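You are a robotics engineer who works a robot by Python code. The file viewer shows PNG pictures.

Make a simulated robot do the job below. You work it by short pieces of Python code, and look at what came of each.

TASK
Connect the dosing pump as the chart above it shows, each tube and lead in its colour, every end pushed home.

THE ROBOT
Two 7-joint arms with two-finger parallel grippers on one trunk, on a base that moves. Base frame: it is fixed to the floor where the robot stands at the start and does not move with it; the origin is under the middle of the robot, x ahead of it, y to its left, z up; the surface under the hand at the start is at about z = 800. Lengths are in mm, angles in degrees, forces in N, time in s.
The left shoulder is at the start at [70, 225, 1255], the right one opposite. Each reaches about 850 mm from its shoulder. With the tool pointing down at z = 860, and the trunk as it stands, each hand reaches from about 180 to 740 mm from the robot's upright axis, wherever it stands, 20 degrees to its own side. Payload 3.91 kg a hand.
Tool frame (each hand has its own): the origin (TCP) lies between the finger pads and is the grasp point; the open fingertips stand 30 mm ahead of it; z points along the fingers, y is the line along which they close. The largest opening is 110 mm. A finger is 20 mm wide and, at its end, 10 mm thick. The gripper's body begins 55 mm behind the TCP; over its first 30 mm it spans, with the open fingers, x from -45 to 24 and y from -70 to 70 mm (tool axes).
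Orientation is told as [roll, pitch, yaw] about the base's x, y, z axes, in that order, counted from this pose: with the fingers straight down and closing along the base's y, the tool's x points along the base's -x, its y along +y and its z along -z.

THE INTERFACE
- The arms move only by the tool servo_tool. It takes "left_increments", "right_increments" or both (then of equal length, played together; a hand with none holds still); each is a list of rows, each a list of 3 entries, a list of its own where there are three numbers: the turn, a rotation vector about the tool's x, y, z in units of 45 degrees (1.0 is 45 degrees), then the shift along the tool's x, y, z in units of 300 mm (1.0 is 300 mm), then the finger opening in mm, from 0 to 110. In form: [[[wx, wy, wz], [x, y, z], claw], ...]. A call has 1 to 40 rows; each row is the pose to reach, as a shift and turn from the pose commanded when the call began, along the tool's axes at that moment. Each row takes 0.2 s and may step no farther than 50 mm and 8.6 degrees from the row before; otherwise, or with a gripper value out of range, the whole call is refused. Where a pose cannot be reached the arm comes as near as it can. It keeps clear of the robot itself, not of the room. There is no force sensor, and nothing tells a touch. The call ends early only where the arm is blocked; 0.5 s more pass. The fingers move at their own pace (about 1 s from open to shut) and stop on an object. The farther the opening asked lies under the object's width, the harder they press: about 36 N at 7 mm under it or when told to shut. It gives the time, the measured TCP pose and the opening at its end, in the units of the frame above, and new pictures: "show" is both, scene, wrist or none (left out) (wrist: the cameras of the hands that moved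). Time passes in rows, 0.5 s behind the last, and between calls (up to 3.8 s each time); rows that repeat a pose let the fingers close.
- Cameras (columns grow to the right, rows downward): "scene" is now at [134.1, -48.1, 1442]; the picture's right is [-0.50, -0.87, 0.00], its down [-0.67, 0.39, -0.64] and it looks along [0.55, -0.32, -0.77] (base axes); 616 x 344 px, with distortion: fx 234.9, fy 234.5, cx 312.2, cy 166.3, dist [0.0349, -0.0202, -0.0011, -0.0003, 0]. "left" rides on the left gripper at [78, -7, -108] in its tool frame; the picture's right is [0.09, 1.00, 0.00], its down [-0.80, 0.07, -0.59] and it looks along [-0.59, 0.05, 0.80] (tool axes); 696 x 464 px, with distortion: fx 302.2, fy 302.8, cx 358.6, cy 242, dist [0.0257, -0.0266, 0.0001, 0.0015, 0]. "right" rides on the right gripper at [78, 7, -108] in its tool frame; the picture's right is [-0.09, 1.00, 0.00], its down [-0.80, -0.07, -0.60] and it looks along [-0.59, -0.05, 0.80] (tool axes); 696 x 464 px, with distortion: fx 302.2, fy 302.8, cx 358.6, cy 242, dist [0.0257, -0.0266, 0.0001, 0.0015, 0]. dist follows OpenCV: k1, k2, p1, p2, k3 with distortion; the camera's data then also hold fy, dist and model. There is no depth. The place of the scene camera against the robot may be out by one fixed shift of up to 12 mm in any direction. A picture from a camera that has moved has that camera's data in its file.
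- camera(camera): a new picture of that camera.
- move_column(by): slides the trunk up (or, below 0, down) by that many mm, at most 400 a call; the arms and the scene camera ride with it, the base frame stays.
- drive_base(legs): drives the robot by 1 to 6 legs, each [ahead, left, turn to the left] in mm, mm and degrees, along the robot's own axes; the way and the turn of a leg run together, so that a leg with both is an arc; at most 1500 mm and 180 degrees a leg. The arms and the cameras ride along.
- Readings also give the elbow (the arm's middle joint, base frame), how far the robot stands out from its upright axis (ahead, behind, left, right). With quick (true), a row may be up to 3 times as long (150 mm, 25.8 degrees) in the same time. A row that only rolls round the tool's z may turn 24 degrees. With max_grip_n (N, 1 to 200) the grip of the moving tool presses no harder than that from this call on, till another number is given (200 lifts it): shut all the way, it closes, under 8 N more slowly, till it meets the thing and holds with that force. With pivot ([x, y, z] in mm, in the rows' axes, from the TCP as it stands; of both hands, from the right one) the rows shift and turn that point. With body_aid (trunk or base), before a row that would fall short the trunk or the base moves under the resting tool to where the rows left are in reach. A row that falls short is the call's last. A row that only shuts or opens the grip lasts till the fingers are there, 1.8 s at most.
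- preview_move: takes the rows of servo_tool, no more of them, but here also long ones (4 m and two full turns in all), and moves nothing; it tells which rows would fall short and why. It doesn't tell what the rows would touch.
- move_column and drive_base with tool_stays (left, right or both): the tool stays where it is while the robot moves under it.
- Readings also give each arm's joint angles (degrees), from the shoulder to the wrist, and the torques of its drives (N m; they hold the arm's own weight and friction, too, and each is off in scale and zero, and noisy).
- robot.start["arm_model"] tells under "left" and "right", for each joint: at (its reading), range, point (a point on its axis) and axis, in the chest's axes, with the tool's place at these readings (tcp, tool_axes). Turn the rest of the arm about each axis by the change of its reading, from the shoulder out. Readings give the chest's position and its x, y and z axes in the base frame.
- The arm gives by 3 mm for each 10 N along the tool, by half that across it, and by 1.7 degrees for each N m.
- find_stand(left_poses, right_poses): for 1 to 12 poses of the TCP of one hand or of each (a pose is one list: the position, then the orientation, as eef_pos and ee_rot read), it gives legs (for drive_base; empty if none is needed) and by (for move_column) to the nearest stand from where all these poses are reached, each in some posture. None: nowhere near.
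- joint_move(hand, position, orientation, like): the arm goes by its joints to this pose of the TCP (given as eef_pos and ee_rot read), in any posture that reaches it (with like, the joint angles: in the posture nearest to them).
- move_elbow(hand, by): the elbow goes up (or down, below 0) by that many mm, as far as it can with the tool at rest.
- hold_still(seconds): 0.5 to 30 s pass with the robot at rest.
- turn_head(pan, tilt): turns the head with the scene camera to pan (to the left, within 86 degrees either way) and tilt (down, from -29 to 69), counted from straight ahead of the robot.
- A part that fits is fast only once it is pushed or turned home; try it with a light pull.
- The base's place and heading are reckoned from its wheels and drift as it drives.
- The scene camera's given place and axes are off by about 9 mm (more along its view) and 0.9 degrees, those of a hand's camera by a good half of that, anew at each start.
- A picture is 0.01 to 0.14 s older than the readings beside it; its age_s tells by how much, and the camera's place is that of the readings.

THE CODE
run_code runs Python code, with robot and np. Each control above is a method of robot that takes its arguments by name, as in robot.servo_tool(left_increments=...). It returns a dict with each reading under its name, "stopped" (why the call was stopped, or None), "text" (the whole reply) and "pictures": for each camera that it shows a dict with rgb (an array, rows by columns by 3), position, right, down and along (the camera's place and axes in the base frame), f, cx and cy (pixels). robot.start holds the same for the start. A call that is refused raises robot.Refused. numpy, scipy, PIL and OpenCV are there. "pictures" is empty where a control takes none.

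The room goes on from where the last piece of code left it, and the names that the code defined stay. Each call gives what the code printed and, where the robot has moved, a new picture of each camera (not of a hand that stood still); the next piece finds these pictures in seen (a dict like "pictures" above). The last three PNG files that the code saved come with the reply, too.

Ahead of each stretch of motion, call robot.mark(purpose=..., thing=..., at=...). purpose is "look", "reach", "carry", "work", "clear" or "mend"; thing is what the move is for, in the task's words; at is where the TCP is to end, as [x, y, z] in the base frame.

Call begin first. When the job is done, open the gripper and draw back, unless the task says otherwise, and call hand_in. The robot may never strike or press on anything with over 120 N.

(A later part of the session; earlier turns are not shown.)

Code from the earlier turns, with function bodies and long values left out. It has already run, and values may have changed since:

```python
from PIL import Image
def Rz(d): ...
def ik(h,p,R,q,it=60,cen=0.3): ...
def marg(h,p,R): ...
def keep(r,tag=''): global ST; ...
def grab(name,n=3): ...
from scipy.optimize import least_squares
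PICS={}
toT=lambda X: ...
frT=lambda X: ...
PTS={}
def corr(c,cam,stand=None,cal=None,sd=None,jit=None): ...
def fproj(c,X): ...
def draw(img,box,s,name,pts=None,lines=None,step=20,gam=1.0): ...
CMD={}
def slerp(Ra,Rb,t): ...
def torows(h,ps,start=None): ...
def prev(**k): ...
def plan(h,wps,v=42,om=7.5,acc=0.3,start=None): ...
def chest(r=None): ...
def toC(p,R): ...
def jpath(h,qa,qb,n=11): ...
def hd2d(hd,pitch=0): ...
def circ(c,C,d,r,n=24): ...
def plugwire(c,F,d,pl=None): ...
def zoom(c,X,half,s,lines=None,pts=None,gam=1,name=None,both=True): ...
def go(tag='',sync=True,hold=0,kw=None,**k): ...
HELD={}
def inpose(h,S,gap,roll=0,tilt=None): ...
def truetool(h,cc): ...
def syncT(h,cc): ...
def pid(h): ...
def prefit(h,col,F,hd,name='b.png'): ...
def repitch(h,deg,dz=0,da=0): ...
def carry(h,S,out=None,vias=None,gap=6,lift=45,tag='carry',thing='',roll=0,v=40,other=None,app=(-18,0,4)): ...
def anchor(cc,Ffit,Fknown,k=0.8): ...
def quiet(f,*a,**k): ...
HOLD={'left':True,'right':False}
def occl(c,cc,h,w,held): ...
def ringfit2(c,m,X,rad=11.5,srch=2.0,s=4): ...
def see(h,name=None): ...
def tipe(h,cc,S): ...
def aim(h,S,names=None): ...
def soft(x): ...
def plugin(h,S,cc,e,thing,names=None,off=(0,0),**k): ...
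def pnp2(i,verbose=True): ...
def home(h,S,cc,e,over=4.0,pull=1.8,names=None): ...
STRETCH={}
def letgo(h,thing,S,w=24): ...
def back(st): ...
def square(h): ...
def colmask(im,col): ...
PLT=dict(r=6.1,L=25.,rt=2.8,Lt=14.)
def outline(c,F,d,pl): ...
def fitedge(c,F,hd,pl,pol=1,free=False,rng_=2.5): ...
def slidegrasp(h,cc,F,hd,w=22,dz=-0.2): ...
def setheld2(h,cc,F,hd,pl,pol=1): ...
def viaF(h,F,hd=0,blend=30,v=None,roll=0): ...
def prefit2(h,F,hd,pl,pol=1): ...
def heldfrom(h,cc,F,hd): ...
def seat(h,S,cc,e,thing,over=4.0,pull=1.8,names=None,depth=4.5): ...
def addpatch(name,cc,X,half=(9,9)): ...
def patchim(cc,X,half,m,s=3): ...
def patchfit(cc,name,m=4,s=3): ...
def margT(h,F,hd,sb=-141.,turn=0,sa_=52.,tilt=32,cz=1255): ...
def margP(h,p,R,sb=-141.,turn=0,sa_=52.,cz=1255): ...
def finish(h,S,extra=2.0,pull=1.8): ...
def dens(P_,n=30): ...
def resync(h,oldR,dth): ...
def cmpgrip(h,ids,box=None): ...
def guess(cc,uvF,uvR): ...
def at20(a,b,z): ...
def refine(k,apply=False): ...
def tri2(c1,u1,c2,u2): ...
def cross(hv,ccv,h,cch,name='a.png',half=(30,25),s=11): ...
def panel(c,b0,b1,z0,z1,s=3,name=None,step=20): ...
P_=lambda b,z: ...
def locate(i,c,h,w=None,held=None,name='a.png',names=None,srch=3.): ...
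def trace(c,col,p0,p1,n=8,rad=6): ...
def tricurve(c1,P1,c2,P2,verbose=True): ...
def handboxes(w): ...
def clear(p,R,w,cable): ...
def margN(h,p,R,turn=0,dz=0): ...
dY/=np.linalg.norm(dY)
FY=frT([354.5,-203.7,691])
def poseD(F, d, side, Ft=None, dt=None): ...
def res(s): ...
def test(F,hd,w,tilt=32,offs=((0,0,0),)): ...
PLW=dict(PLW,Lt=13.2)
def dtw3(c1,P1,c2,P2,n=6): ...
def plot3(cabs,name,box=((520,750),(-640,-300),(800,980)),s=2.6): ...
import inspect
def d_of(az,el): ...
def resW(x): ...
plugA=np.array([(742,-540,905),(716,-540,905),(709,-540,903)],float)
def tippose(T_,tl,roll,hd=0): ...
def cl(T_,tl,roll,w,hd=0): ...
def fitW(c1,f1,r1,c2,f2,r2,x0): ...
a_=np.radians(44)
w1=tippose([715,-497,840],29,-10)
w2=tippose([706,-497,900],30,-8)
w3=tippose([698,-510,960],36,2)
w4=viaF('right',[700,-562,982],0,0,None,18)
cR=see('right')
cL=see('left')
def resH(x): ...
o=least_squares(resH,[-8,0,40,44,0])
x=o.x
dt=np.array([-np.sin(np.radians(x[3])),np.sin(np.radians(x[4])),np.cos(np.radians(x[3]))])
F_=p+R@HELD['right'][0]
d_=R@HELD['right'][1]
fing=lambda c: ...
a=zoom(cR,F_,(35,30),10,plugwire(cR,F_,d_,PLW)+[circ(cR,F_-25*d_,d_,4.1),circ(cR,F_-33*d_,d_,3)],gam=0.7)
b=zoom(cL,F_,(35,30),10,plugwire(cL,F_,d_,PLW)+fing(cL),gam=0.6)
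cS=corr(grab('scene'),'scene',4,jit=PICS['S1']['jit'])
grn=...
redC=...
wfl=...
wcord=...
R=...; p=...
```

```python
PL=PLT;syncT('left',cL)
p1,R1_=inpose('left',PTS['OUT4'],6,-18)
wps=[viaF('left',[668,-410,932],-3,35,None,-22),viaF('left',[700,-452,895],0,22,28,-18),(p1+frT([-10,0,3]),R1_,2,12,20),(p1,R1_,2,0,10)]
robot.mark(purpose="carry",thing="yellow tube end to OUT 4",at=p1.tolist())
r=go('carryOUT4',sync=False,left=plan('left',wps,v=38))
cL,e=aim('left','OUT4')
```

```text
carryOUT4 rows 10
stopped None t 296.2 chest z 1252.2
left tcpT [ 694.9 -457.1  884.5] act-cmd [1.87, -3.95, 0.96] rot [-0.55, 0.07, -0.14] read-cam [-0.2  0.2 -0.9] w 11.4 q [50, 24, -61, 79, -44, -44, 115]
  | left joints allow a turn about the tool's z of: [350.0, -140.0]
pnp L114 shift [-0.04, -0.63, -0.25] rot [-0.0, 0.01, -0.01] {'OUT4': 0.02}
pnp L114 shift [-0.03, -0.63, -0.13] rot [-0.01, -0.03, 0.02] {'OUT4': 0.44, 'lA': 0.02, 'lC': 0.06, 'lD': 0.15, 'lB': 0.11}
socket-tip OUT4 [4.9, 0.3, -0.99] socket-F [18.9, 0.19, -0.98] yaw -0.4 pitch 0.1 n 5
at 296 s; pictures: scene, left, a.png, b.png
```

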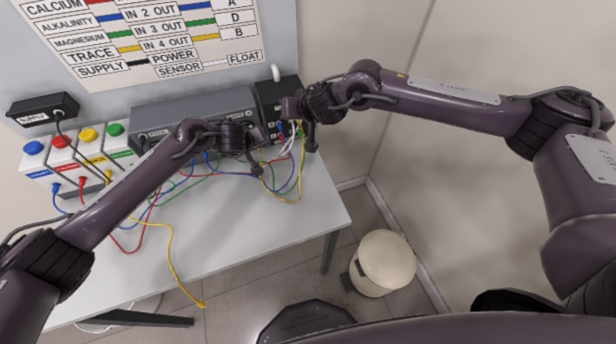

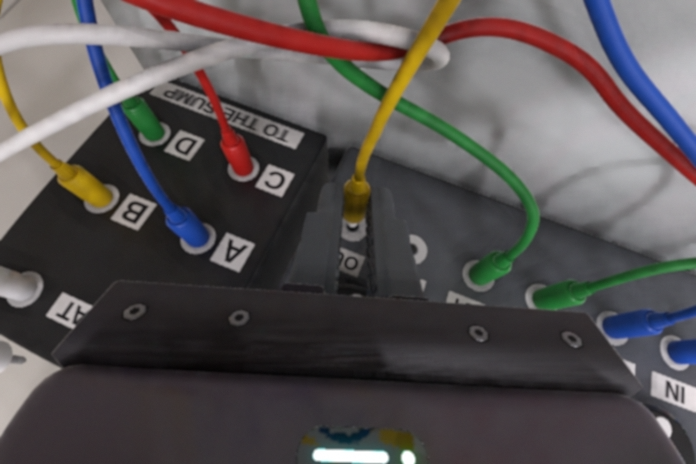

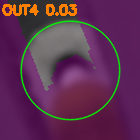

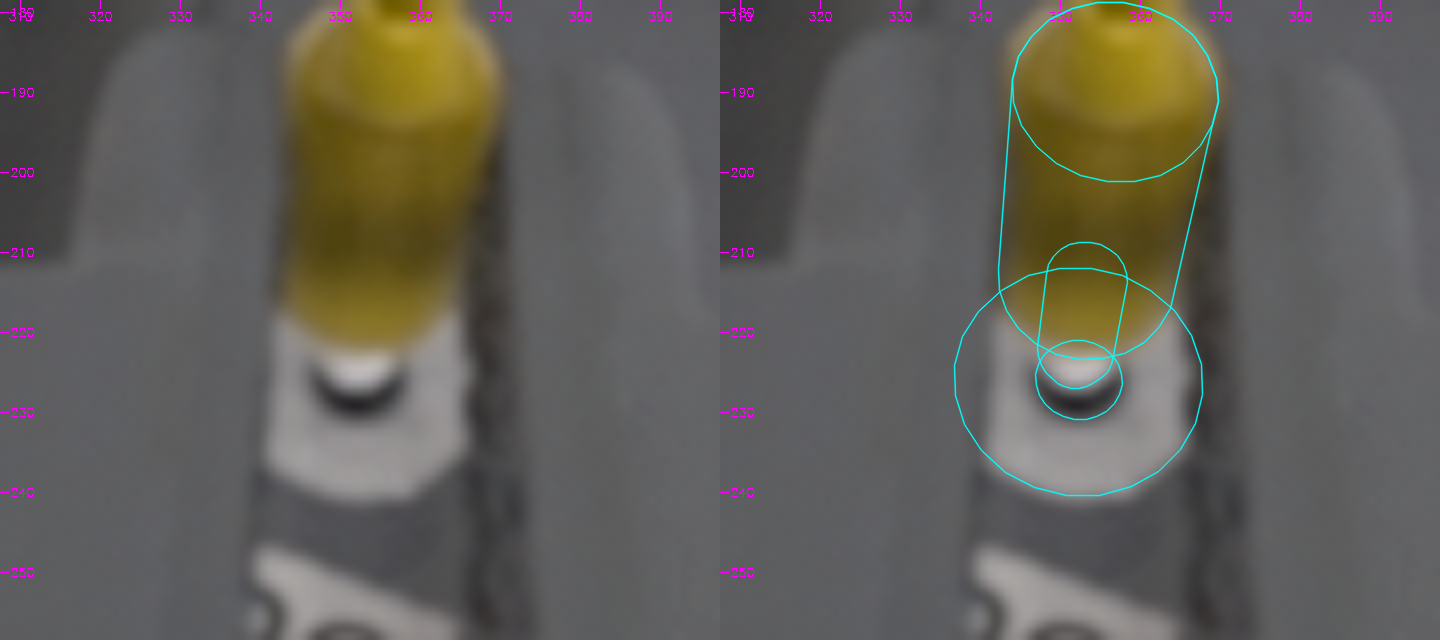

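```python
cL,e,ok=quiet(plugin,'left','OUT4',cL,e,'yellow tube end into OUT 4');print(ok)
```

```text
socket-tip OUT4 [1.3, 0.32, -0.75] socket-F [15.3, 0.22, -0.76] yaw -0.4 pitch -0.0 n 6
MOUTH [1.3, 0.32, -0.75]
socket-tip OUT4 [-4.05, 0.06, -0.04] socket-F [9.95, -0.05, -0.05] yaw -0.4 pitch -0.0 n 6
ENTERED gap 9.95 give 0.43
socket-tip OUT4 [-14.14, 0.08, -0.09] socket-F [-0.14, -0.05, -0.2] yaw -0.5 pitch -0.5 n 5
PUSHED gap -0.14 give 3.68
socket-tip OUT4 [-14.23, -0.03, -0.23] socket-F [-0.23, -0.08, -0.2] yaw -0.2 pitch 0.1 n 5
PULLED gap -0.23 moved -0.10 stretch 1.60
True
at 300 s; pictures: scene, left, c.png, a.png, b.png
```

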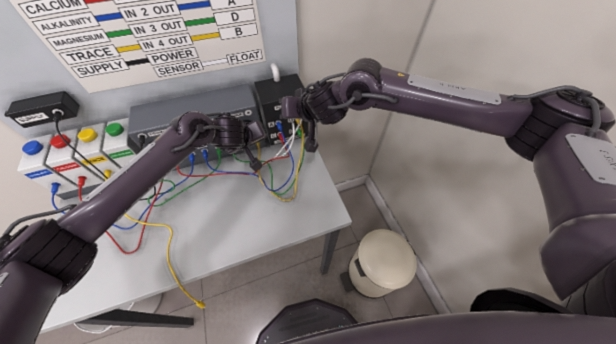

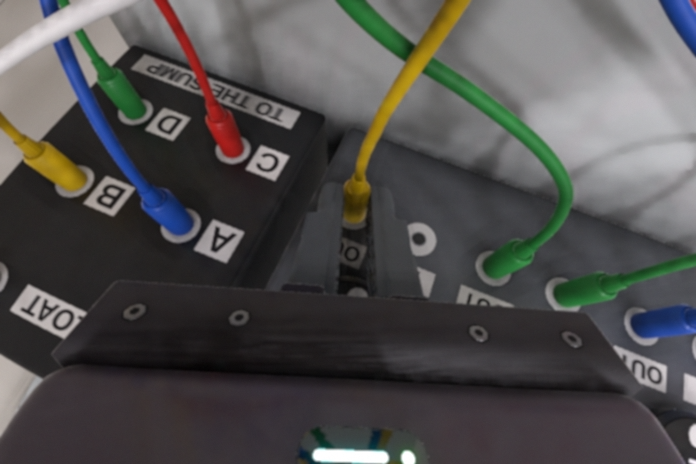

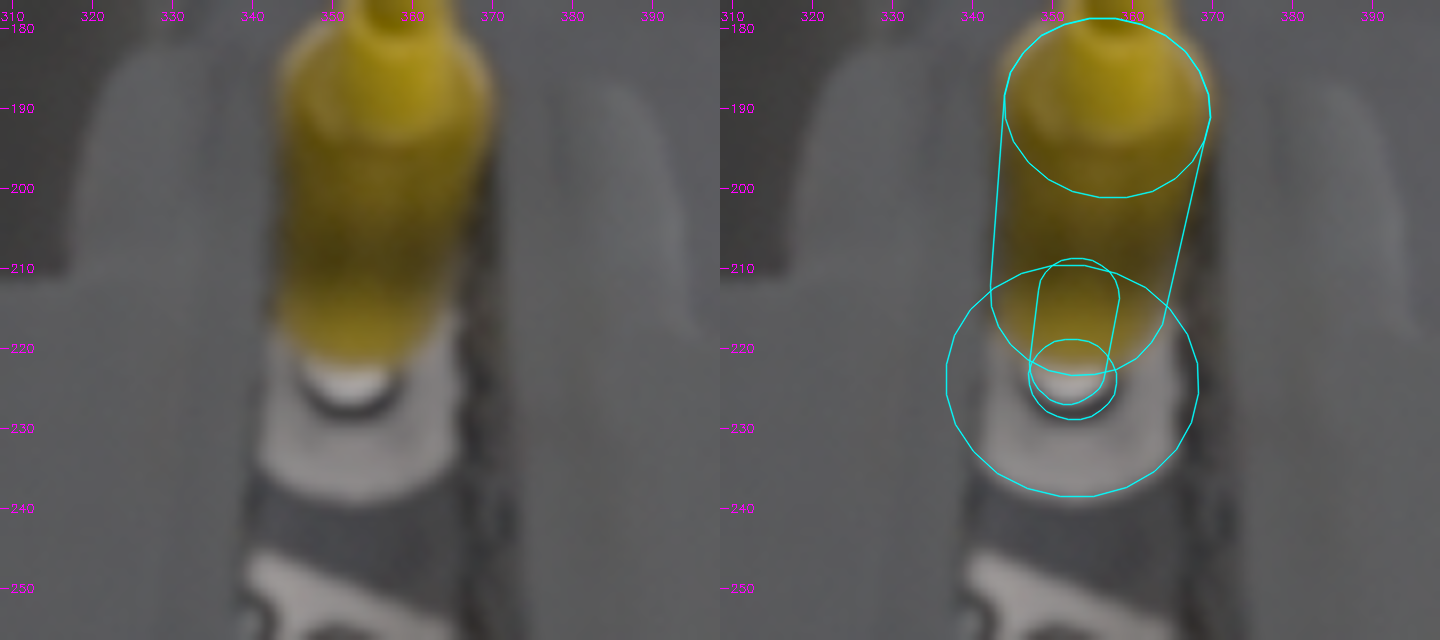

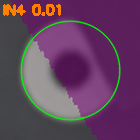

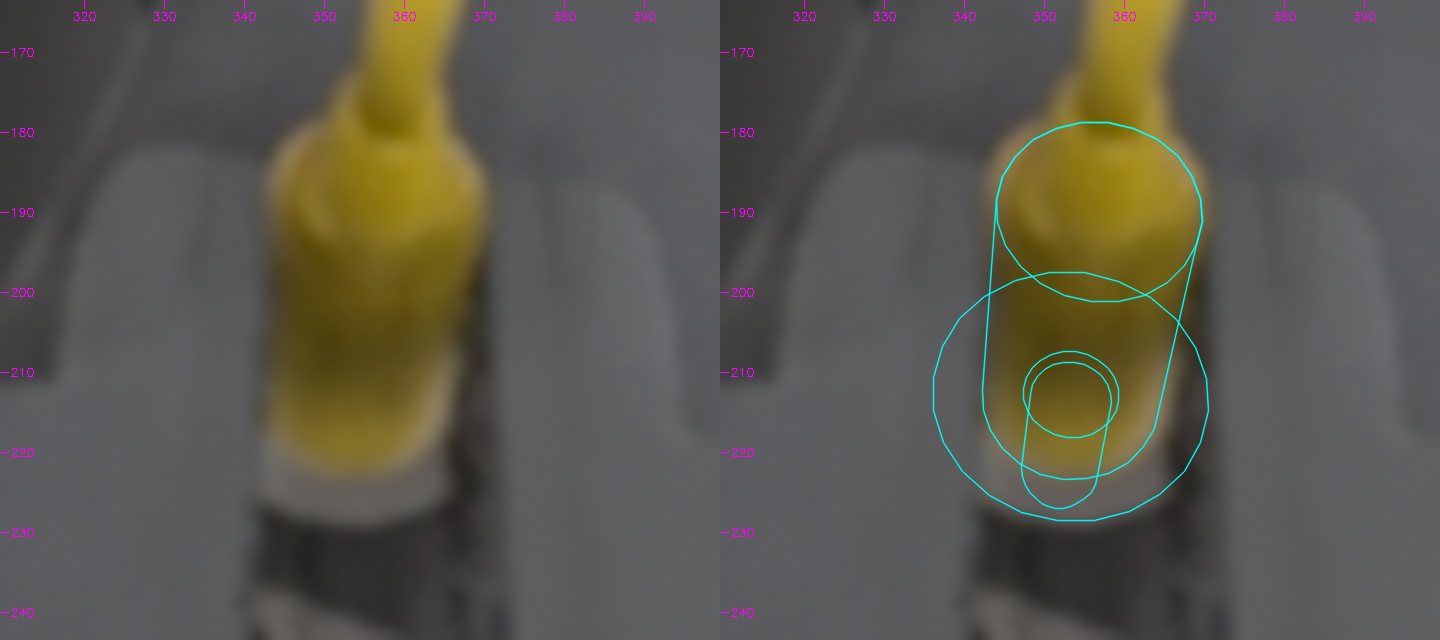

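```python
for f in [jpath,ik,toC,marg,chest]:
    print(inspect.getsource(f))
cS=corr(grab('scene',5),'scene',4,jit=PICS['S1']['jit'])
print(toT(FY),toT(dY*100))
zoom(cS,FY-dY*20,(35,35),10,plugwire(cS,FY,dY,PLT),name='a.png',gam=0.8)
print(ST['text'])
```

```text
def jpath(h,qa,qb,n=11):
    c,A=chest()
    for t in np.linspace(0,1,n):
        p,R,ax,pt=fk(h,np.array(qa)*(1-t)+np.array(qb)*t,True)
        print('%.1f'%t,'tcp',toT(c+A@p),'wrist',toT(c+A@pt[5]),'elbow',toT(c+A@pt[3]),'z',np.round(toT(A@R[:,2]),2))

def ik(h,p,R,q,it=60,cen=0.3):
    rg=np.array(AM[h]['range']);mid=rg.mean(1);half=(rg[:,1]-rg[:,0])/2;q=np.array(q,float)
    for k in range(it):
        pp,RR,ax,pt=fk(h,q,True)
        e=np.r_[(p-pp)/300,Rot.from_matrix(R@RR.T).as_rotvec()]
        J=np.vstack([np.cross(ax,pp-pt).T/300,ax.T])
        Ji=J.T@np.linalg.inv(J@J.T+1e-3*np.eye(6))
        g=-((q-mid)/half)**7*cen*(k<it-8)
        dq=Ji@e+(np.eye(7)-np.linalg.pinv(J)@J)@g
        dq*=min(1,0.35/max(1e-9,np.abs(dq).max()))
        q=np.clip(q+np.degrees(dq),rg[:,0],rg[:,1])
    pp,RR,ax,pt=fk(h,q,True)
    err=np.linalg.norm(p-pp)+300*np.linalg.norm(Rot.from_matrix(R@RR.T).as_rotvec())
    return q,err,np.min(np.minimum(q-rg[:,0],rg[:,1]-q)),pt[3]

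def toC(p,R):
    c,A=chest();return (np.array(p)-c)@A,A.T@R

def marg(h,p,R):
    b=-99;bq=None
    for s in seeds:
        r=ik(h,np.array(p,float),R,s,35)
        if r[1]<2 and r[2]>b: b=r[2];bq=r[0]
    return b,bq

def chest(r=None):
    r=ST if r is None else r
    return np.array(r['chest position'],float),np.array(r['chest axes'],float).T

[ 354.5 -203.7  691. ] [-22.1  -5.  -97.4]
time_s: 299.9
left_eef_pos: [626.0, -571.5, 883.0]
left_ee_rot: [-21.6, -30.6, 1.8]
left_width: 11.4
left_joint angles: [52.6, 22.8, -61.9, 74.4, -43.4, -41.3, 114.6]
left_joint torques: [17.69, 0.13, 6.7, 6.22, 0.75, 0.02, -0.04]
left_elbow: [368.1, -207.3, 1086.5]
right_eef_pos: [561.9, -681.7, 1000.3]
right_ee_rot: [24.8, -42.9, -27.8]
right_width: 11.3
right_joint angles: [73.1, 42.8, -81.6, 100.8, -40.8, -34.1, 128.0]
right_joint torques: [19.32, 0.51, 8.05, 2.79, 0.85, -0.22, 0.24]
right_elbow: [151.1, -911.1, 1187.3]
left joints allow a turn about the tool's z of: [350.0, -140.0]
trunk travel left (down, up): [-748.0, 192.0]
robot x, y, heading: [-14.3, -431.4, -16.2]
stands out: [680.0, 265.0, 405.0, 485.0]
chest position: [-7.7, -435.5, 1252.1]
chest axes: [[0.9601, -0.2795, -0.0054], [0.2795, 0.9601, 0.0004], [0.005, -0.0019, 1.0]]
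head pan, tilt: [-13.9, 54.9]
at 300 s; pictures: a.png
```

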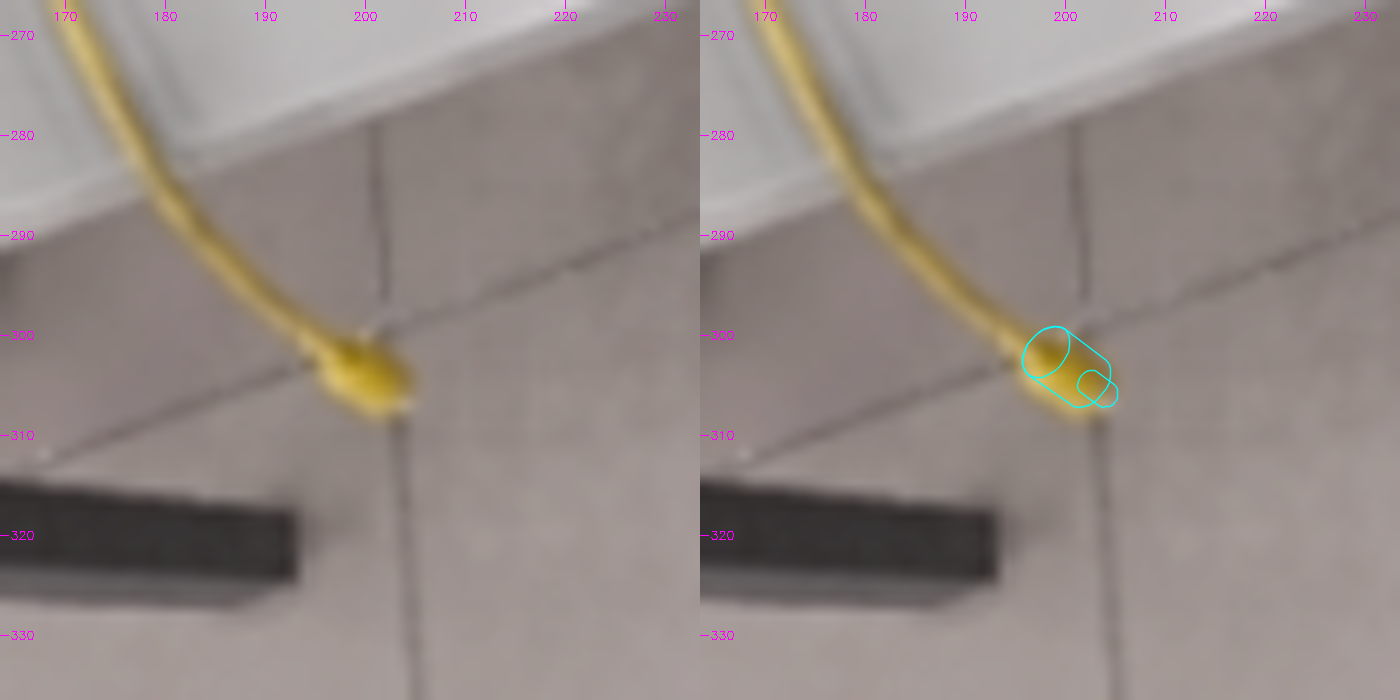

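```python
cSY=cS
def simq(h,ps,q=None,every=2):
    q=np.array(ST[h+'_joint angles'] if q is None else q,float);c,A=chest()
    for i,(p,R,w) in enumerate(ps):
        q,err,m,el=ik(h,*toC(p,R),q,it=12,cen=0.05)
        if i%every==0 or i==len(ps)-1: print(i,toT(p).round().tolist(),'cam',toT(p+R@[78,0,-108]).round().tolist(),'wrist',toT(p-R[:,2]*190).round().tolist(),'q',q.round().astype(int).tolist(),'err %.1f m %d'%(err,m),'el',toT(c+A@el).round().tolist())
    return q
Ft0,dt0=np.array([-10.8,-0.2,37.3]),np.array([-0.845,-0.005,0.535]);dt0/=np.linalg.norm(dt0)
pg,Rg=poseD(FY,dY,hd2d(180),Ft0,dt0);print(toT(pg),toT(Rg[:,2]*100),toT(Rg[:,0]*100))
def tw(R0,R1,s,sg=1): return slerp(R0,R1@Rz(-sg*180),s)@Rz(sg*180*s)
p0,R0_=CMD['left'];p0=p0+frT([STRETCH['left'],0,0])
ppre=pg-Rg[:,2]*50
wps=[(p0-R0_[:,2]*28+[0,0,8],R0_,24,12,22),(frT([660,-415,965]),tw(R0_,Rg,.06),30,30),(frT([540,-310,950]),tw(R0_,Rg,.38),34,30),(frT([400,-235,890]),tw(R0_,Rg,.7),38,30),(ppre+frT([-5,-4,35]),tw(R0_,Rg,.95),40,25),(ppre,Rg,40,0,20)]
ps=plan('left',wps,start=(p0,R0_,24),om=8.0);print(len(ps));simq('left',ps)
print(prev(left=[(p0,R0_,2),(p0,R0_,24)]+ps)['text'])
```

```text
[ 335.8 -202.   725. ] [ 70.6  -3.9 -70.7] [70.8  4.1 70.5]
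29
0 [709.0, -451.0, 892.0] cam [586.0, -436.0, 939.0] wrist [608.0, -401.0, 1045.0] q [53, 24, -61, 76, -46, -42, 115] err 0.0 m 38 el [397.0, -135.0, 1088.0]
2 [685.0, -435.0, 932.0] cam [561.0, -415.0, 977.0] wrist [582.0, -386.0, 1085.0] q [52, 28, -57, 87, -56, -45, 120] err 0.0 m 28 el [393.0, -112.0, 1094.0]
4 [646.0, -402.0, 962.0] cam [524.0, -365.0, 1003.0] wrist [541.0, -358.0, 1115.0] q [53, 36, -56, 100, -65, -46, 118] err 0.0 m 18 el [383.0, -74.0, 1109.0]
6 [615.0, -375.0, 959.0] cam [500.0, -322.0, 999.0] wrist [508.0, -335.0, 1111.0] q [53, 43, -59, 109, -65, -46, 108] err 0.0 m 18 el [368.0, -43.0, 1121.0]
8 [584.0, -349.0, 956.0] cam [479.0, -280.0, 998.0] wrist [475.0, -312.0, 1106.0] q [53, 51, -63, 117, -63, -47, 96] err 0.0 m 20 el [349.0, -12.0, 1135.0]
10 [554.0, -322.0, 951.0] cam [460.0, -241.0, 1000.0] wrist [441.0, -288.0, 1100.0] q [52, 59, -66, 125, -59, -48, 81] err 0.0 m 18 el [323.0, 17.0, 1152.0]
12 [520.0, -300.0, 942.0] cam [441.0, -210.0, 999.0] wrist [405.0, -269.0, 1089.0] q [49, 67, -70, 132, -51, -51, 63] err 0.0 m 12 el [295.0, 41.0, 1168.0]
14 [485.0, -280.0, 926.0] cam [419.0, -188.0, 997.0] wrist [367.0, -254.0, 1073.0] q [46, 74, -77, 137, -36, -54, 38] err 0.0 m 6 el [264.0, 60.0, 1186.0]
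16 [449.0, -261.0, 911.0] cam [397.0, -172.0, 995.0] wrist [329.0, -238.0, 1056.0] q [40, 82, -87, 142, -5, -57, -1] err 0.0 m 2 el [231.0, 75.0, 1205.0]
18 [414.0, -243.0, 895.0] cam [374.0, -161.0, 993.0] wrist [290.0, -222.0, 1038.0] q [32, 84, -99, 143, 32, -53, -47] err 0.0 m 1 el [216.0, 78.0, 1205.0]
20 [379.0, -229.0, 871.0] cam [349.0, -160.0, 981.0] wrist [253.0, -212.0, 1012.0] q [23, 79, -106, 141, 56, -47, -80] err 0.0 m 3 el [215.0, 73.0, 1181.0]
22 [345.0, -219.0, 840.0] cam [322.0, -168.0, 961.0] wrist [217.0, -205.0, 980.0] q [16, 74, -110, 135, 69, -40, -102] err 0.0 m 8 el [211.0, 65.0, 1151.0]
24 [311.0, -209.0, 809.0] cam [291.0, -178.0, 937.0] wrist [180.0, -198.0, 946.0] q [9, 69, -110, 128, 76, -34, -119] err 0.0 m 7 el [201.0, 56.0, 1125.0]
26 [298.0, -202.0, 780.0] cam [277.0, -187.0, 911.0] wrist [165.0, -194.0, 915.0] q [4, 65, -108, 121, 77, -32, -128] err 0.0 m 7 el [192.0, 49.0, 1108.0]
28 [301.0, -200.0, 760.0] cam [280.0, -193.0, 892.0] wrist [166.0, -193.0, 895.0] q [2, 63, -105, 117, 75, -32, -130] err 0.0 m 9 el [188.0, 45.0, 1100.0]
left hand would fall short: row 29, 30, 31 (row 29: joint 1, 7 at its end (1 is at the shoulder); short by 2.0 mm and 45.0 degrees; another posture of the arm reaches the last pose; with body_aid the robot looks for a place from which the rows are in reach)
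at 300 s; pictures: scene
```

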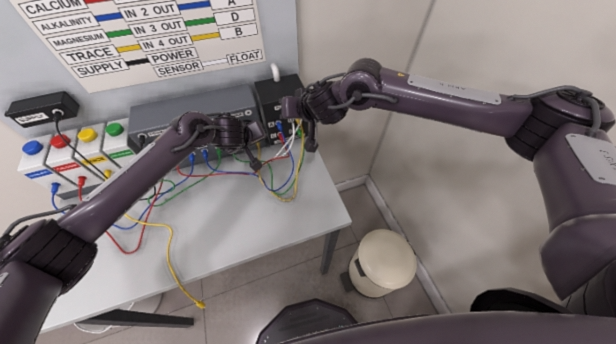

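```python
def mkpath(az,back=50,om=8.2):
    pg,Rg=poseD(FY,dY,hd2d(az),Ft0,dt0);ppre=pg-Rg[:,2]*back
    def RR(zv,hx):
        z=frT(zv);z=z/np.linalg.norm(z);x=hd2d(hx);x=x-z*(x@z);x/=np.linalg.norm(x);return np.stack([x,np.cross(z,x),z],1)
    hg=az-180;H=lambda s:180+(hg-180)*s
    wps=[(p0-R0_[:,2]*28+[0,0,8],R0_,24,12,22),(frT([665,-415,960]),RR([.45,-.28,-.85],H(.06)),30,30),(frT([560,-300,925]),RR([.25,-.2,-.95],H(.36)),34,30),(frT([430,-225,865]),RR([.25,-.15,-.95],H(.68)),38,30),(ppre+frT([10,0,45]),slerp(RR([.3,-.1,-.95],H(.85)),Rg,.6),40,25),(ppre,Rg,40,0,20)]
    return plan('left',wps,start=(p0,R0_,24),om=om),pg,Rg
for az in(150,165,180,195,210,225):
    ps,pg,Rg=mkpath(az)
    ps2=ps+[(pg+(ps[-1][0]-pg)*.5,Rg,40),(pg,Rg,40)]
    print(az,len(ps),margN('left',pg,Rg),prev(left=[(p0,R0_,24)]+ps2)['text'][:260])
```

```text
150 32 (38, [-9, 74, -78, 106, 36, 0, -123]) left hand would fall short: row 27, 28, 29, 30, 31, 32, 33, 34, 35 (row 27: joint 3, 7 at its end (1 is at the shoulder); short by 5.0 mm and 88.0 degrees; another posture of the arm reaches the last pose; with body_aid the robot looks for a place from which t
165 30 (35, [-8, 69, -82, 109, 47, -16, -122]) left hand would fall short: row 26, 27, 28, 29, 30, 31, 32, 33 (row 26: joint 1, 7 at its end (1 is at the shoulder); short by 5.0 mm and 75.0 degrees; another posture of the arm reaches the last pose; with body_aid the robot looks for a place from which the r
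180 29 (33, [-33, 55, -53, 111, 49, -24, -134]) left hand would fall short: row 27, 28, 29, 30, 31, 32 (row 27: joint 1, 7 at its end (1 is at the shoulder); short by 2.0 mm and 45.0 degrees; another posture of the arm reaches the last pose; with body_aid the robot looks for a place from which the rows are 
195 28 (18, [-27, 44, -59, 109, 66, -34, -142]) every row is in reach
210 27 (20, [42, 43, -117, 109, -44, -95, 4]) every row is in reach
225 27 (14, [35, 43, -114, 107, 11, -101, -42]) left hand would fall short: row 24, 25, 26, 27, 28, 29, 30 (row 24: joint 3, 5 at its end (1 is at the shoulder); short by 4.0 mm and 2.0 degrees; another posture of the arm reaches the last pose; with body_aid the robot looks for a place from which the rows a
at 300 s; pictures: scene
```

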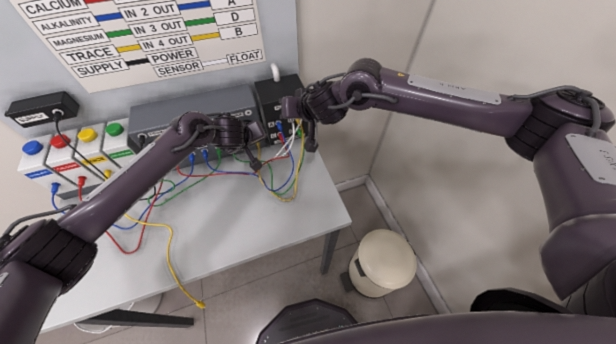

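```python
HY=(Ft0,dt0)
for az in(188,192,196,200,205,210,215):
    ps,pg,Rg=mkpath(az)
    pI,RI=inpose('left',PTS['IN4'],6,-18)
    out=ps[1::2]+[ps[-1],(pg,Rg,40)]+ps[::-1][1:-3:2]+[(pI+frT([-20,0,40]),RI,2),(pI,RI,2)]
    print(az,len(out),margN('left',pg,Rg),prev(left=out)['text'][:200])
ps,pg,Rg=mkpath(200);simq('left',ps+[(pg,Rg,40)])
```

```text
188 31 (26, [-29, 50, -58, 111, 58, -30, -138]) left hand would fall short: row 14, 15, 16, 17, 18 (row 14: joint 1, 7 at its end (1 is at the shoulder); short by 1.0 mm and 22.0 degrees; another posture of the arm reaches the last pose; with body_
192 30 (21, [-28, 47, -59, 110, 63, -33, -140]) left hand would fall short: row 14, 15, 16, 17 (row 14: the arm would meet the robot's body; short by 0.0 mm and 8.0 degrees; another posture of the arm reaches the last pose; with body_aid the robot 
196 30 (17, [-27, 43, -59, 109, 67, -35, -143]) every row is in reach
200 30 (15, [52, 34, -132, 109, -65, -93, 31]) every row is in reach
205 30 (20, [45, 39, -122, 108, -60, -95, 20]) left hand would fall short: row 13, 14, 15, 17, 18 (row 13: the arm would meet the robot's body; short by 5.0 mm and 2.0 degrees; another posture of the arm reaches the last pose; with body_aid the ro
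210 29 (20, [42, 43, -117, 109, -44, -95, 4]) left hand would fall short: row 13, 27, 28, 29 (row 13: the arm would meet the robot's body; short by 19.0 mm and 9.0 degrees; another posture of the arm reaches the last pose; with body_aid the robot
215 29 (17, [33, 44, -105, 108, -45, -98, -1]) left hand would fall short: row 27, 28, 29 (row 27: the arm would meet the robot's body; short by 52.0 mm and 16.0 degrees; another posture of the arm reaches the last pose; with body_aid the robot lo
0 [709.0, -451.0, 892.0] cam [586.0, -436.0, 939.0] wrist [608.0, -401.0, 1045.0] q [53, 24, -61, 76, -46, -42, 115] err 0.0 m 38 el [397.0, -135.0, 1088.0]
2 [685.0, -433.0, 933.0] cam [563.0, -410.0, 983.0] wrist [590.0, -382.0, 1089.0] q [53, 28, -55, 85, -59, -43, 120] err 0.0 m 24 el [395.0, -114.0, 1096.0]
4 [648.0, -396.0, 954.0] cam [536.0, -351.0, 1011.0] wrist [569.0, -343.0, 1119.0] q [55, 35, -54, 94, -72, -36, 117] err 0.0 m 11 el [390.0, -81.0, 1113.0]
6 [616.0, -362.0, 944.0] cam [518.0, -297.0, 1007.0] wrist [550.0, -310.0, 1114.0] q [55, 42, -57, 100, -74, -31, 105] err 0.0 m 9 el [376.0, -49.0, 1126.0]
8 [585.0, -327.0, 933.0] cam [504.0, -249.0, 1005.0] wrist [530.0, -282.0, 1110.0] q [56, 49, -60, 105, -76, -26, 93] err 0.0 m 8 el [361.0, -21.0, 1141.0]
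10 [551.0, -296.0, 920.0] cam [490.0, -208.0, 1000.0] wrist [503.0, -258.0, 1100.0] q [56, 56, -64, 112, -75, -24, 80] err 0.0 m 9 el [341.0, 5.0, 1156.0]
12 [511.0, -271.0, 902.0] cam [470.0, -177.0, 987.0] wrist [464.0, -237.0, 1083.0] q [54, 63, -68, 119, -70, -25, 64] err 0.0 m 14 el [312.0, 31.0, 1168.0]
14 [470.0, -248.0, 883.0] cam [450.0, -153.0, 975.0] wrist [423.0, -217.0, 1065.0] q [50, 71, -72, 126, -63, -28, 46] err 0.0 m 18 el [280.0, 53.0, 1183.0]
16 [429.0, -228.0, 864.0] cam [427.0, -141.0, 965.0] wrist [380.0, -204.0, 1046.0] q [45, 78, -76, 131, -55, -33, 27] err 0.0 m 12 el [253.0, 67.0, 1197.0]
18 [391.0, -225.0, 845.0] cam [397.0, -156.0, 959.0] wrist [330.0, -219.0, 1025.0] q [41, 77, -82, 135, -49, -48, 12] err 0.0 m 8 el [248.0, 67.0, 1189.0]
20 [354.0, -224.0, 826.0] cam [360.0, -178.0, 951.0] wrist [277.0, -238.0, 999.0] q [36, 77, -97, 138, -16, -66, -25] err 0.0 m 6 el [239.0, 68.0, 1182.0]
22 [322.0, -224.0, 806.0] cam [323.0, -201.0, 937.0] wrist [226.0, -252.0, 968.0] q [119, 22, -147, 144, 62, -80, -28] err 776.5 m 0 el [423.0, -141.0, 1375.0]
24 [310.0, -224.0, 784.0] cam [303.0, -218.0, 917.0] wrist [200.0, -263.0, 934.0] q [68, 41, -147, 129, -20, -91, -2] err 18.9 m 0 el [388.0, -49.0, 1150.0]
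26 [306.0, -224.0, 765.0] cam [290.0, -231.0, 897.0] wrist [184.0, -271.0, 903.0] q [59, 38, -143, 122, -26, -97, -1] err 0.0 m 3 el [377.0, -60.0, 1114.0]
28 [337.0, -211.0, 725.0] cam [319.0, -221.0, 857.0] wrist [213.0, -260.0, 860.0] q [60, 34, -144, 112, -31, -91, 6] err 0.0 m 2 el [387.0, -82.0, 1108.0]
at 300 s; pictures: scene
```

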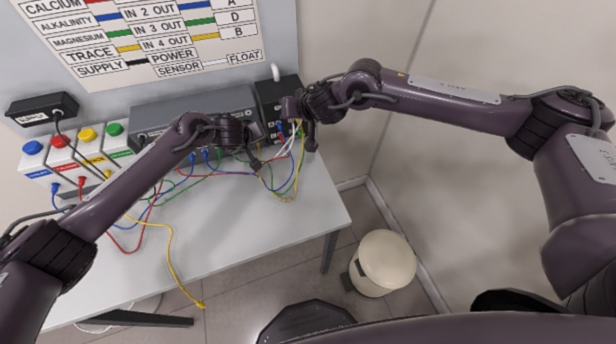

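```python
pv=prev(left=ps);print({k:v for k,v in pv.items() if k!='pictures'})
def RR(zv,hx):
    z=frT(zv);z=z/np.linalg.norm(z);x=hd2d(hx);x=x-z*(x@z);x/=np.linalg.norm(x);return np.stack([x,np.cross(z,x),z],1)
def held(angle):
    a=np.radians(angle);dt=np.array([-np.sin(a),0,np.cos(a)]);return np.array([10.0,0,23.9])+25*dt,dt
def mkpath2(az,angle=57.7,early=1,bb=0,back=45):
    Ft,dt=held(angle);pg,Rg=poseD(FY,dY,hd2d(az),Ft,dt);ppre=pg-Rg[:,2]*back
    hg=az-180;H=lambda s:180+(hg-180)*s;S=[(.06,.36,.68,.85),(.08,.55,.95,1.)][early]
    wps=[(p0-R0_[:,2]*28+[0,0,8],R0_,24,12,22),(frT([665,-415,960]),RR([.45,-.28,-.85],H(S[0])),30,30),(frT([560,-300+bb*.5,925]),RR([.3,-.25,-.92],H(S[1])),34,30),(frT([430,-215+bb,860]),RR([.3,-.25,-.92],H(S[2])),38,30),(ppre+frT([10,bb*.5,40]),slerp(RR([.3,-.25,-.92],H(S[3])),Rg,.6),40,25),(ppre,Rg,40,0,20)]
    return plan('left',wps,start=(p0,R0_,24),om=8.2),pg,Rg
for az in(135,150,165,180):
  for angle in(57.7,50):
    for early,bb in((0,0),(1,0),(1,50)):
        ps,pg,Rg=mkpath2(az,angle,early,bb)
        out=ps[1::2]+[ps[-1],(pg,Rg,40)]
        t=prev(left=out)['text'];print(az,angle,early,bb,len(ps),t[t.find('('):][:110] if 'short' in t else t)
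```

```text
{'stopped': None, 'text': 'every row is in reach', 'every row is in reach': ''}
135 57.7 0 0 33 (row 13: joint 7 at its end (1 is at the shoulder); short by 11.0 mm and 99.0 degrees; another posture of the 
135 57.7 1 0 35 (row 13: joint 5, 7 at its end (1 is at the shoulder); short by 7.0 mm and 83.0 degrees; another posture of th
135 57.7 1 50 35 (row 13: joint 5, 7 at its end (1 is at the shoulder); short by 8.0 mm and 86.0 degrees; another posture of th
135 50 0 0 33 (row 13: joint 7 at its end (1 is at the shoulder); short by 10.0 mm and 103.0 degrees; another posture of the
135 50 1 0 35 (row 13: joint 5, 7 at its end (1 is at the shoulder); short by 8.0 mm and 90.0 degrees; another posture of th
135 50 1 50 34 (row 13: joint 5, 7 at its end (1 is at the shoulder); short by 8.0 mm and 85.0 degrees; another posture of th
150 57.7 0 0 32 (row 13: joint 7 at its end (1 is at the shoulder); short by 11.0 mm and 95.0 degrees; another posture of the 
150 57.7 1 0 33 (row 13: joint 5, 7 at its end (1 is at the shoulder); short by 7.0 mm and 75.0 degrees; another posture of th
150 57.7 1 50 33 (row 13: joint 5, 7 at its end (1 is at the shoulder); short by 8.0 mm and 80.0 degrees; another posture of th
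150 50 0 0 31 (row 13: joint 7 at its end (1 is at the shoulder); short by 10.0 mm and 92.0 degrees; another posture of the 
150 50 1 0 33 (row 13: joint 5, 7 at its end (1 is at the shoulder); short by 7.0 mm and 79.0 degrees; another posture of th
150 50 1 50 33 (row 13: joint 5, 7 at its end (1 is at the shoulder); short by 8.0 mm and 85.0 degrees; another posture of th
165 57.7 0 0 30 (row 13: joint 1, 7 at its end (1 is at the shoulder); short by 7.0 mm and 71.0 degrees; another posture of th
165 57.7 1 0 31 (row 13: the arm would meet the robot's body; short by 9.0 mm and 50.0 degrees; another posture of the arm rea
165 57.7 1 50 31 (row 13: the arm would meet the robot's body; short by 10.0 mm and 55.0 degrees; another posture of the arm re
165 50 0 0 30 (row 13: joint 1, 7 at its end (1 is at the shoulder); short by 7.0 mm and 77.0 degrees; another posture of th
165 50 1 0 31 (row 13: the arm would meet the robot's body; short by 9.0 mm and 60.0 degrees; another posture of the arm rea
165 50 1 50 31 (row 13: joint 5, 7 at its end (1 is at the shoulder); short by 10.0 mm and 62.0 degrees; another posture of t
180 57.7 0 0 29 (row 13: joint 1, 7 at its end (1 is at the shoulder); short by 3.0 mm and 46.0 degrees; another posture of th
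180 57.7 1 0 30 (row 13: the arm would meet the robot's body; short by 6.0 mm and 28.0 degrees; another posture of the arm rea
180 57.7 1 50 30 (row 13: joint 1, 7 at its end (1 is at the shoulder); short by 18.0 mm and 80.0 degrees; another posture of t
180 50 0 0 29 (row 13: the arm would meet the robot's body; short by 2.0 mm and 22.0 degrees; another posture of the arm rea
180 50 1 0 29 (row 13: the arm would meet the robot's body; short by 6.0 mm and 27.0 degrees; another posture of the arm rea
180 50 1 50 29 (row 13: joint 1, 7 at its end (1 is at the shoulder); short by 17.0 mm and 76.0 degrees; another posture of t
at 300 s; pictures: scene
```

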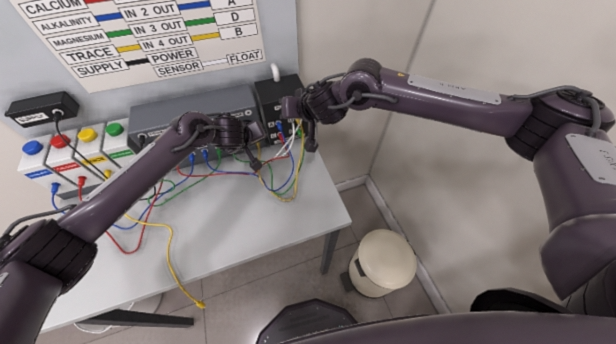

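```python
_torows0=torows
def torows(h,ps):
    rows=_torows0(h,ps);last=np.zeros(3)
    for r_ in rows:
        v=np.array(r_[0],float);nv=np.linalg.norm(v)
        if nv>1e-9:
            v2=v*(nv-8)/nv
            if np.linalg.norm(v2-last)<np.linalg.norm(v-last): v=v2
        r_[0]=v.tolist();last=v
    return rows
for az in(135,150,165,180):
    for early,bb in((0,0),(1,0),(1,50)):
        ps,pg,Rg=mkpath2(az,57.7,early,bb)
        out=ps[1::2]+[ps[-1],(pg,Rg,40)]+ps[::-1][1:-3:2]+[(pI+frT([-20,0,40]),RI,2),(pI,RI,2)]
        t=prev(left=out)['text'];print(az,early,bb,len(ps),t[t.find('('):][:110] if 'short' in t else t)
```

```text
135 0 0 33 every row is in reach
135 1 0 35 every row is in reach
135 1 50 35 every row is in reach
150 0 0 32 every row is in reach
150 1 0 33 every row is in reach
150 1 50 33 every row is in reach
165 0 0 30 every row is in reach
165 1 0 31 every row is in reach
165 1 50 31 every row is in reach
180 0 0 29 every row is in reach
180 1 0 30 every row is in reach
180 1 50 30 every row is in reach
at 300 s; pictures: scene
```

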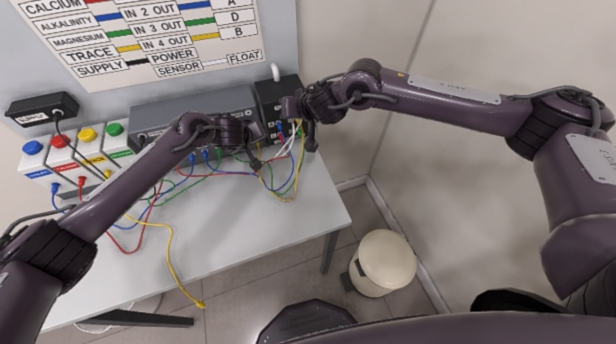

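```python
ps,pg,Rg=mkpath2(165,57.7,0,10)
simq('left',ps,every=4)
pre,st=letgo('left','yellow tube end','OUT4')
robot.mark(purpose="clear",thing="yellow tube end in OUT 4",at=ps[3][0].tolist())
print(len(ps))
r=go('leaveOUT4',sync=False,left=pre+ps[:4]) if False else None
robot.mark(purpose="reach",thing="yellow TRACE tube, free end",at=pg.tolist())
r=go('reachY1',sync=False,left=pre+ps)
cL=grab('left');cLY=corr(cL,'left',4)
zoom(cLY,FY-dY*12,(60,55),6,plugwire(cLY,FY,dY,PLT),name='b.png',gam=0.8)
cS=corr(grab('scene',5),'scene',4,jit=PICS['S1']['jit']);zoom(cS,FY-dY*20,(50,50),7,plugwire(cS,FY,dY,PLT),name='a.png',gam=0.8)
```

```text
0 [709.0, -451.0, 892.0] cam [585.0, -436.0, 939.0] wrist [607.0, -401.0, 1045.0] q [53, 24, -61, 76, -46, -42, 115] err 0.0 m 38 el [397.0, -135.0, 1088.0]
4 [652.0, -400.0, 955.0] cam [539.0, -352.0, 1009.0] wrist [570.0, -345.0, 1118.0] q [55, 35, -55, 93, -70, -37, 114] err 0.0 m 13 el [390.0, -81.0, 1114.0]
8 [598.0, -338.0, 938.0] cam [516.0, -253.0, 1000.0] wrist [532.0, -284.0, 1107.0] q [55, 49, -60, 106, -70, -27, 87] err 0.0 m 14 el [357.0, -19.0, 1139.0]
12 [539.0, -280.0, 914.0] cam [499.0, -179.0, 991.0] wrist [482.0, -233.0, 1089.0] q [53, 64, -65, 117, -64, -23, 55] err 0.0 m 19 el [310.0, 32.0, 1167.0]
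16 [468.0, -231.0, 879.0] cam [470.0, -134.0, 971.0] wrist [411.0, -184.0, 1054.0] q [44, 80, -72, 128, -47, -24, 14] err 0.0 m 16 el [243.0, 72.0, 1206.0]
20 [397.0, -197.0, 841.0] cam [418.0, -128.0, 953.0] wrist [326.0, -155.0, 1012.0] q [31, 92, -83, 134, -16, -30, -37] err 0.0 m 9 el [198.0, 85.0, 1246.0]
24 [327.0, -181.0, 801.0] cam [337.0, -147.0, 929.0] wrist [227.0, -139.0, 956.0] q [14, 89, -100, 131, 34, -27, -99] err 0.0 m 13 el [195.0, 84.0, 1225.0]
28 [308.0, -183.0, 760.0] cam [291.0, -162.0, 891.0] wrist [182.0, -135.0, 894.0] q [5, 75, -104, 117, 56, -17, -122] err 0.0 m 26 el [193.0, 70.0, 1157.0]
29 [306.0, -184.0, 756.0] cam [287.0, -164.0, 886.0] wrist [178.0, -134.0, 887.0] q [4, 74, -103, 115, 58, -16, -123] err 0.0 m 26 el [192.0, 68.0, 1149.0]
30
reachY1 rows 32
stopped None t 307.2 chest z 1254.8
left tcpT [ 305.4 -189.7  753.2] act-cmd [-1.12, -6.09, -2.46] rot [-0.58, 0.13, 0.26] read-cam [ 0.5 -0.1 -0.4] w 39.7 q [3, 72, -102, 114, 57, -16, -123]
  | left joints allow a turn about the tool's z of: [50.0, -300.0]
at 307 s; pictures: scene, left, b.png, a.png
```

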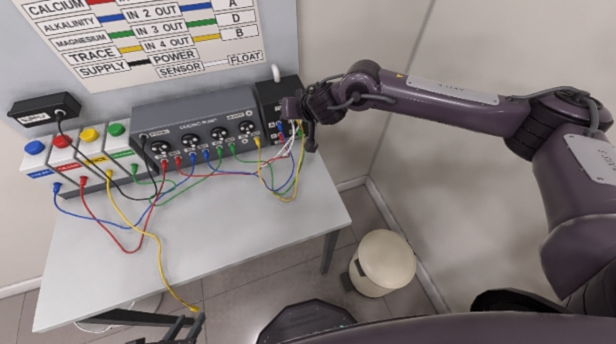

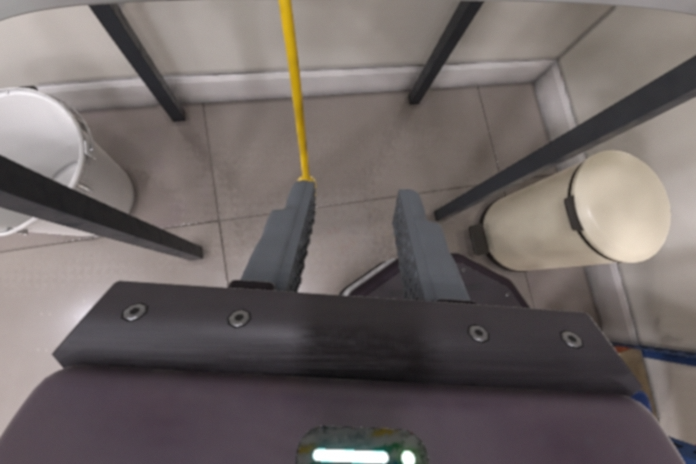

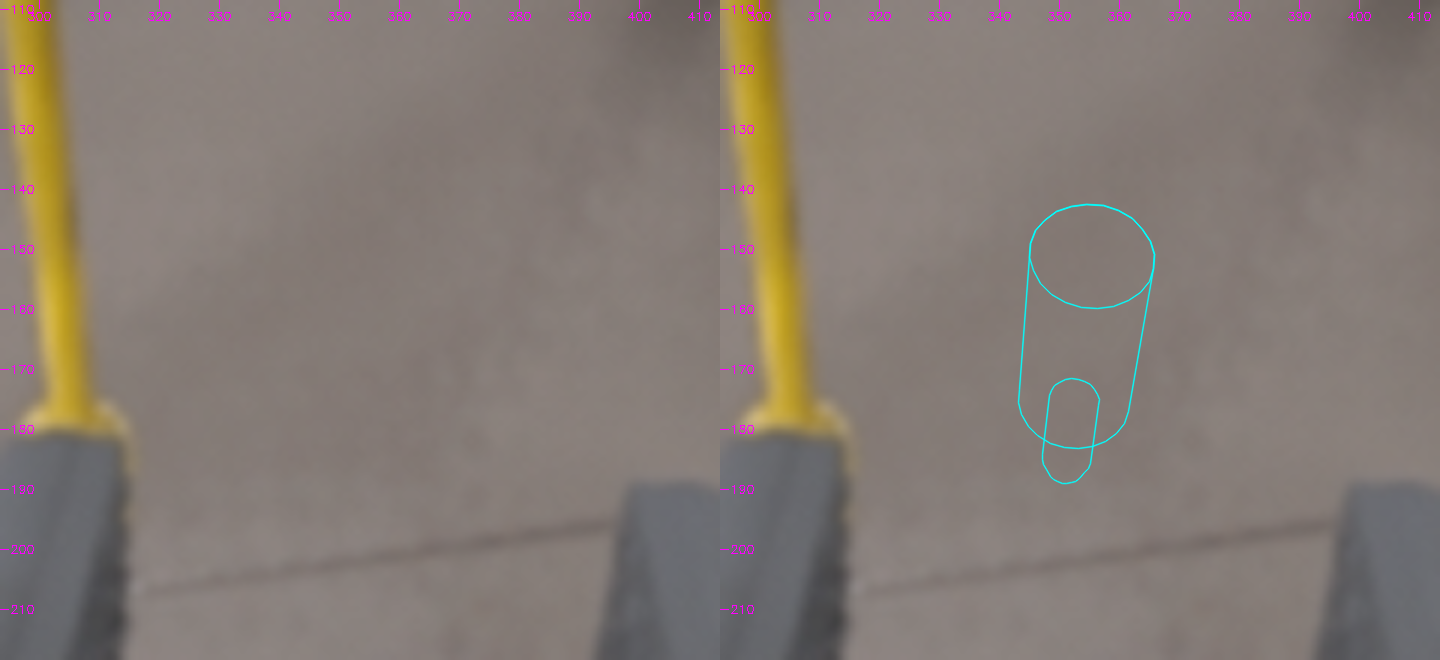

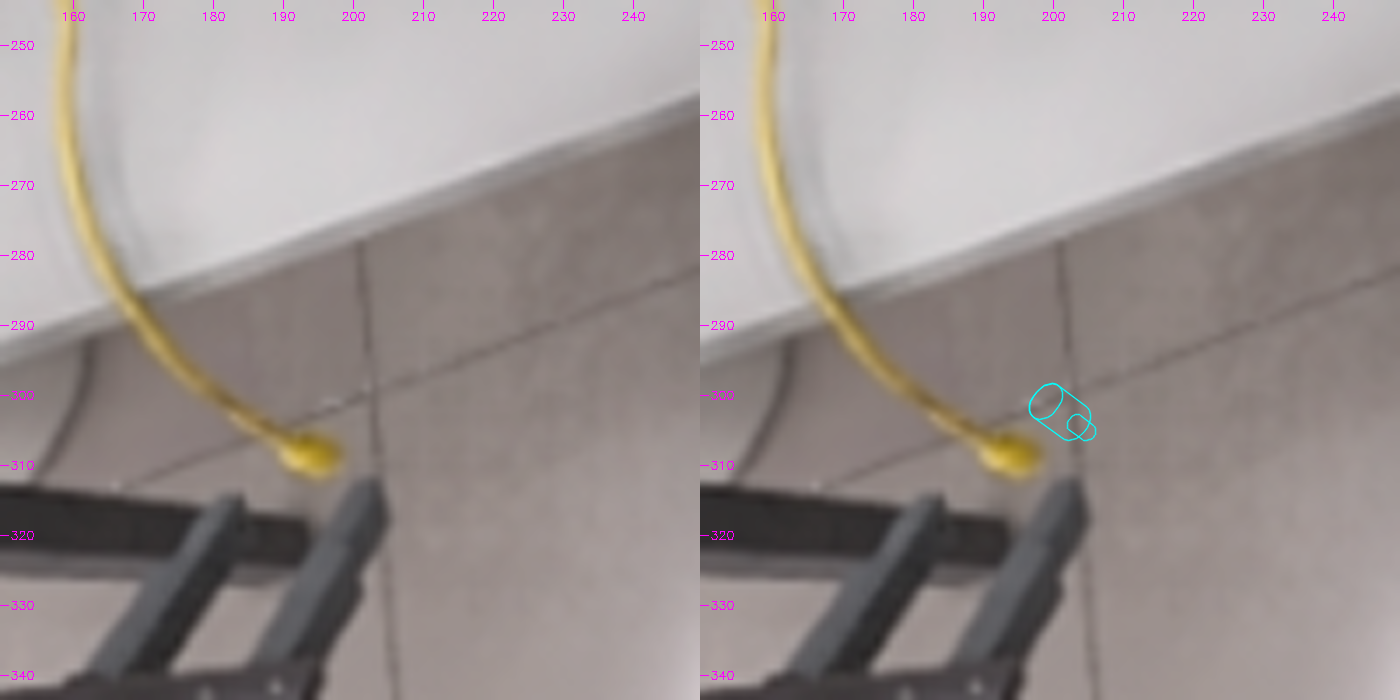

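```python
cS=corr(grab('scene',8),'scene',4,jit=PICS['S1']['jit']);cLY=corr(grab('left',4),'left',4)
p,R=truetool('left',cLY);print('true-cmd',toT(p-CMD['left'][0]))
fg=lambda c,w:[fproj(c,np.array([p+R@[x,sg*y,z] for x,y,z in((10,w/2,0),(10,w/2,30),(10,w/2+10,30),(-10,w/2+10,30),(-10,w/2,30),(10,w/2,30))])) for sg in(1,-1)]
draw(cS['rgb'],(160,280,220,340),14,'a.png',lines=fg(cS,39.7),step=10,gam=0.8)
draw(cLY['rgb'],(260,130,350,230),9,'b.png',lines=fg(cLY,39.7),step=10,gam=0.8)
draw(cLY['rgb'],(240,0,360,200),4,'c.png',step=20,gam=0.8)
```

```text
true-cmd [-1.6 -1.1 -2.5]
at 307 s; pictures: a.png, b.png, c.png
```

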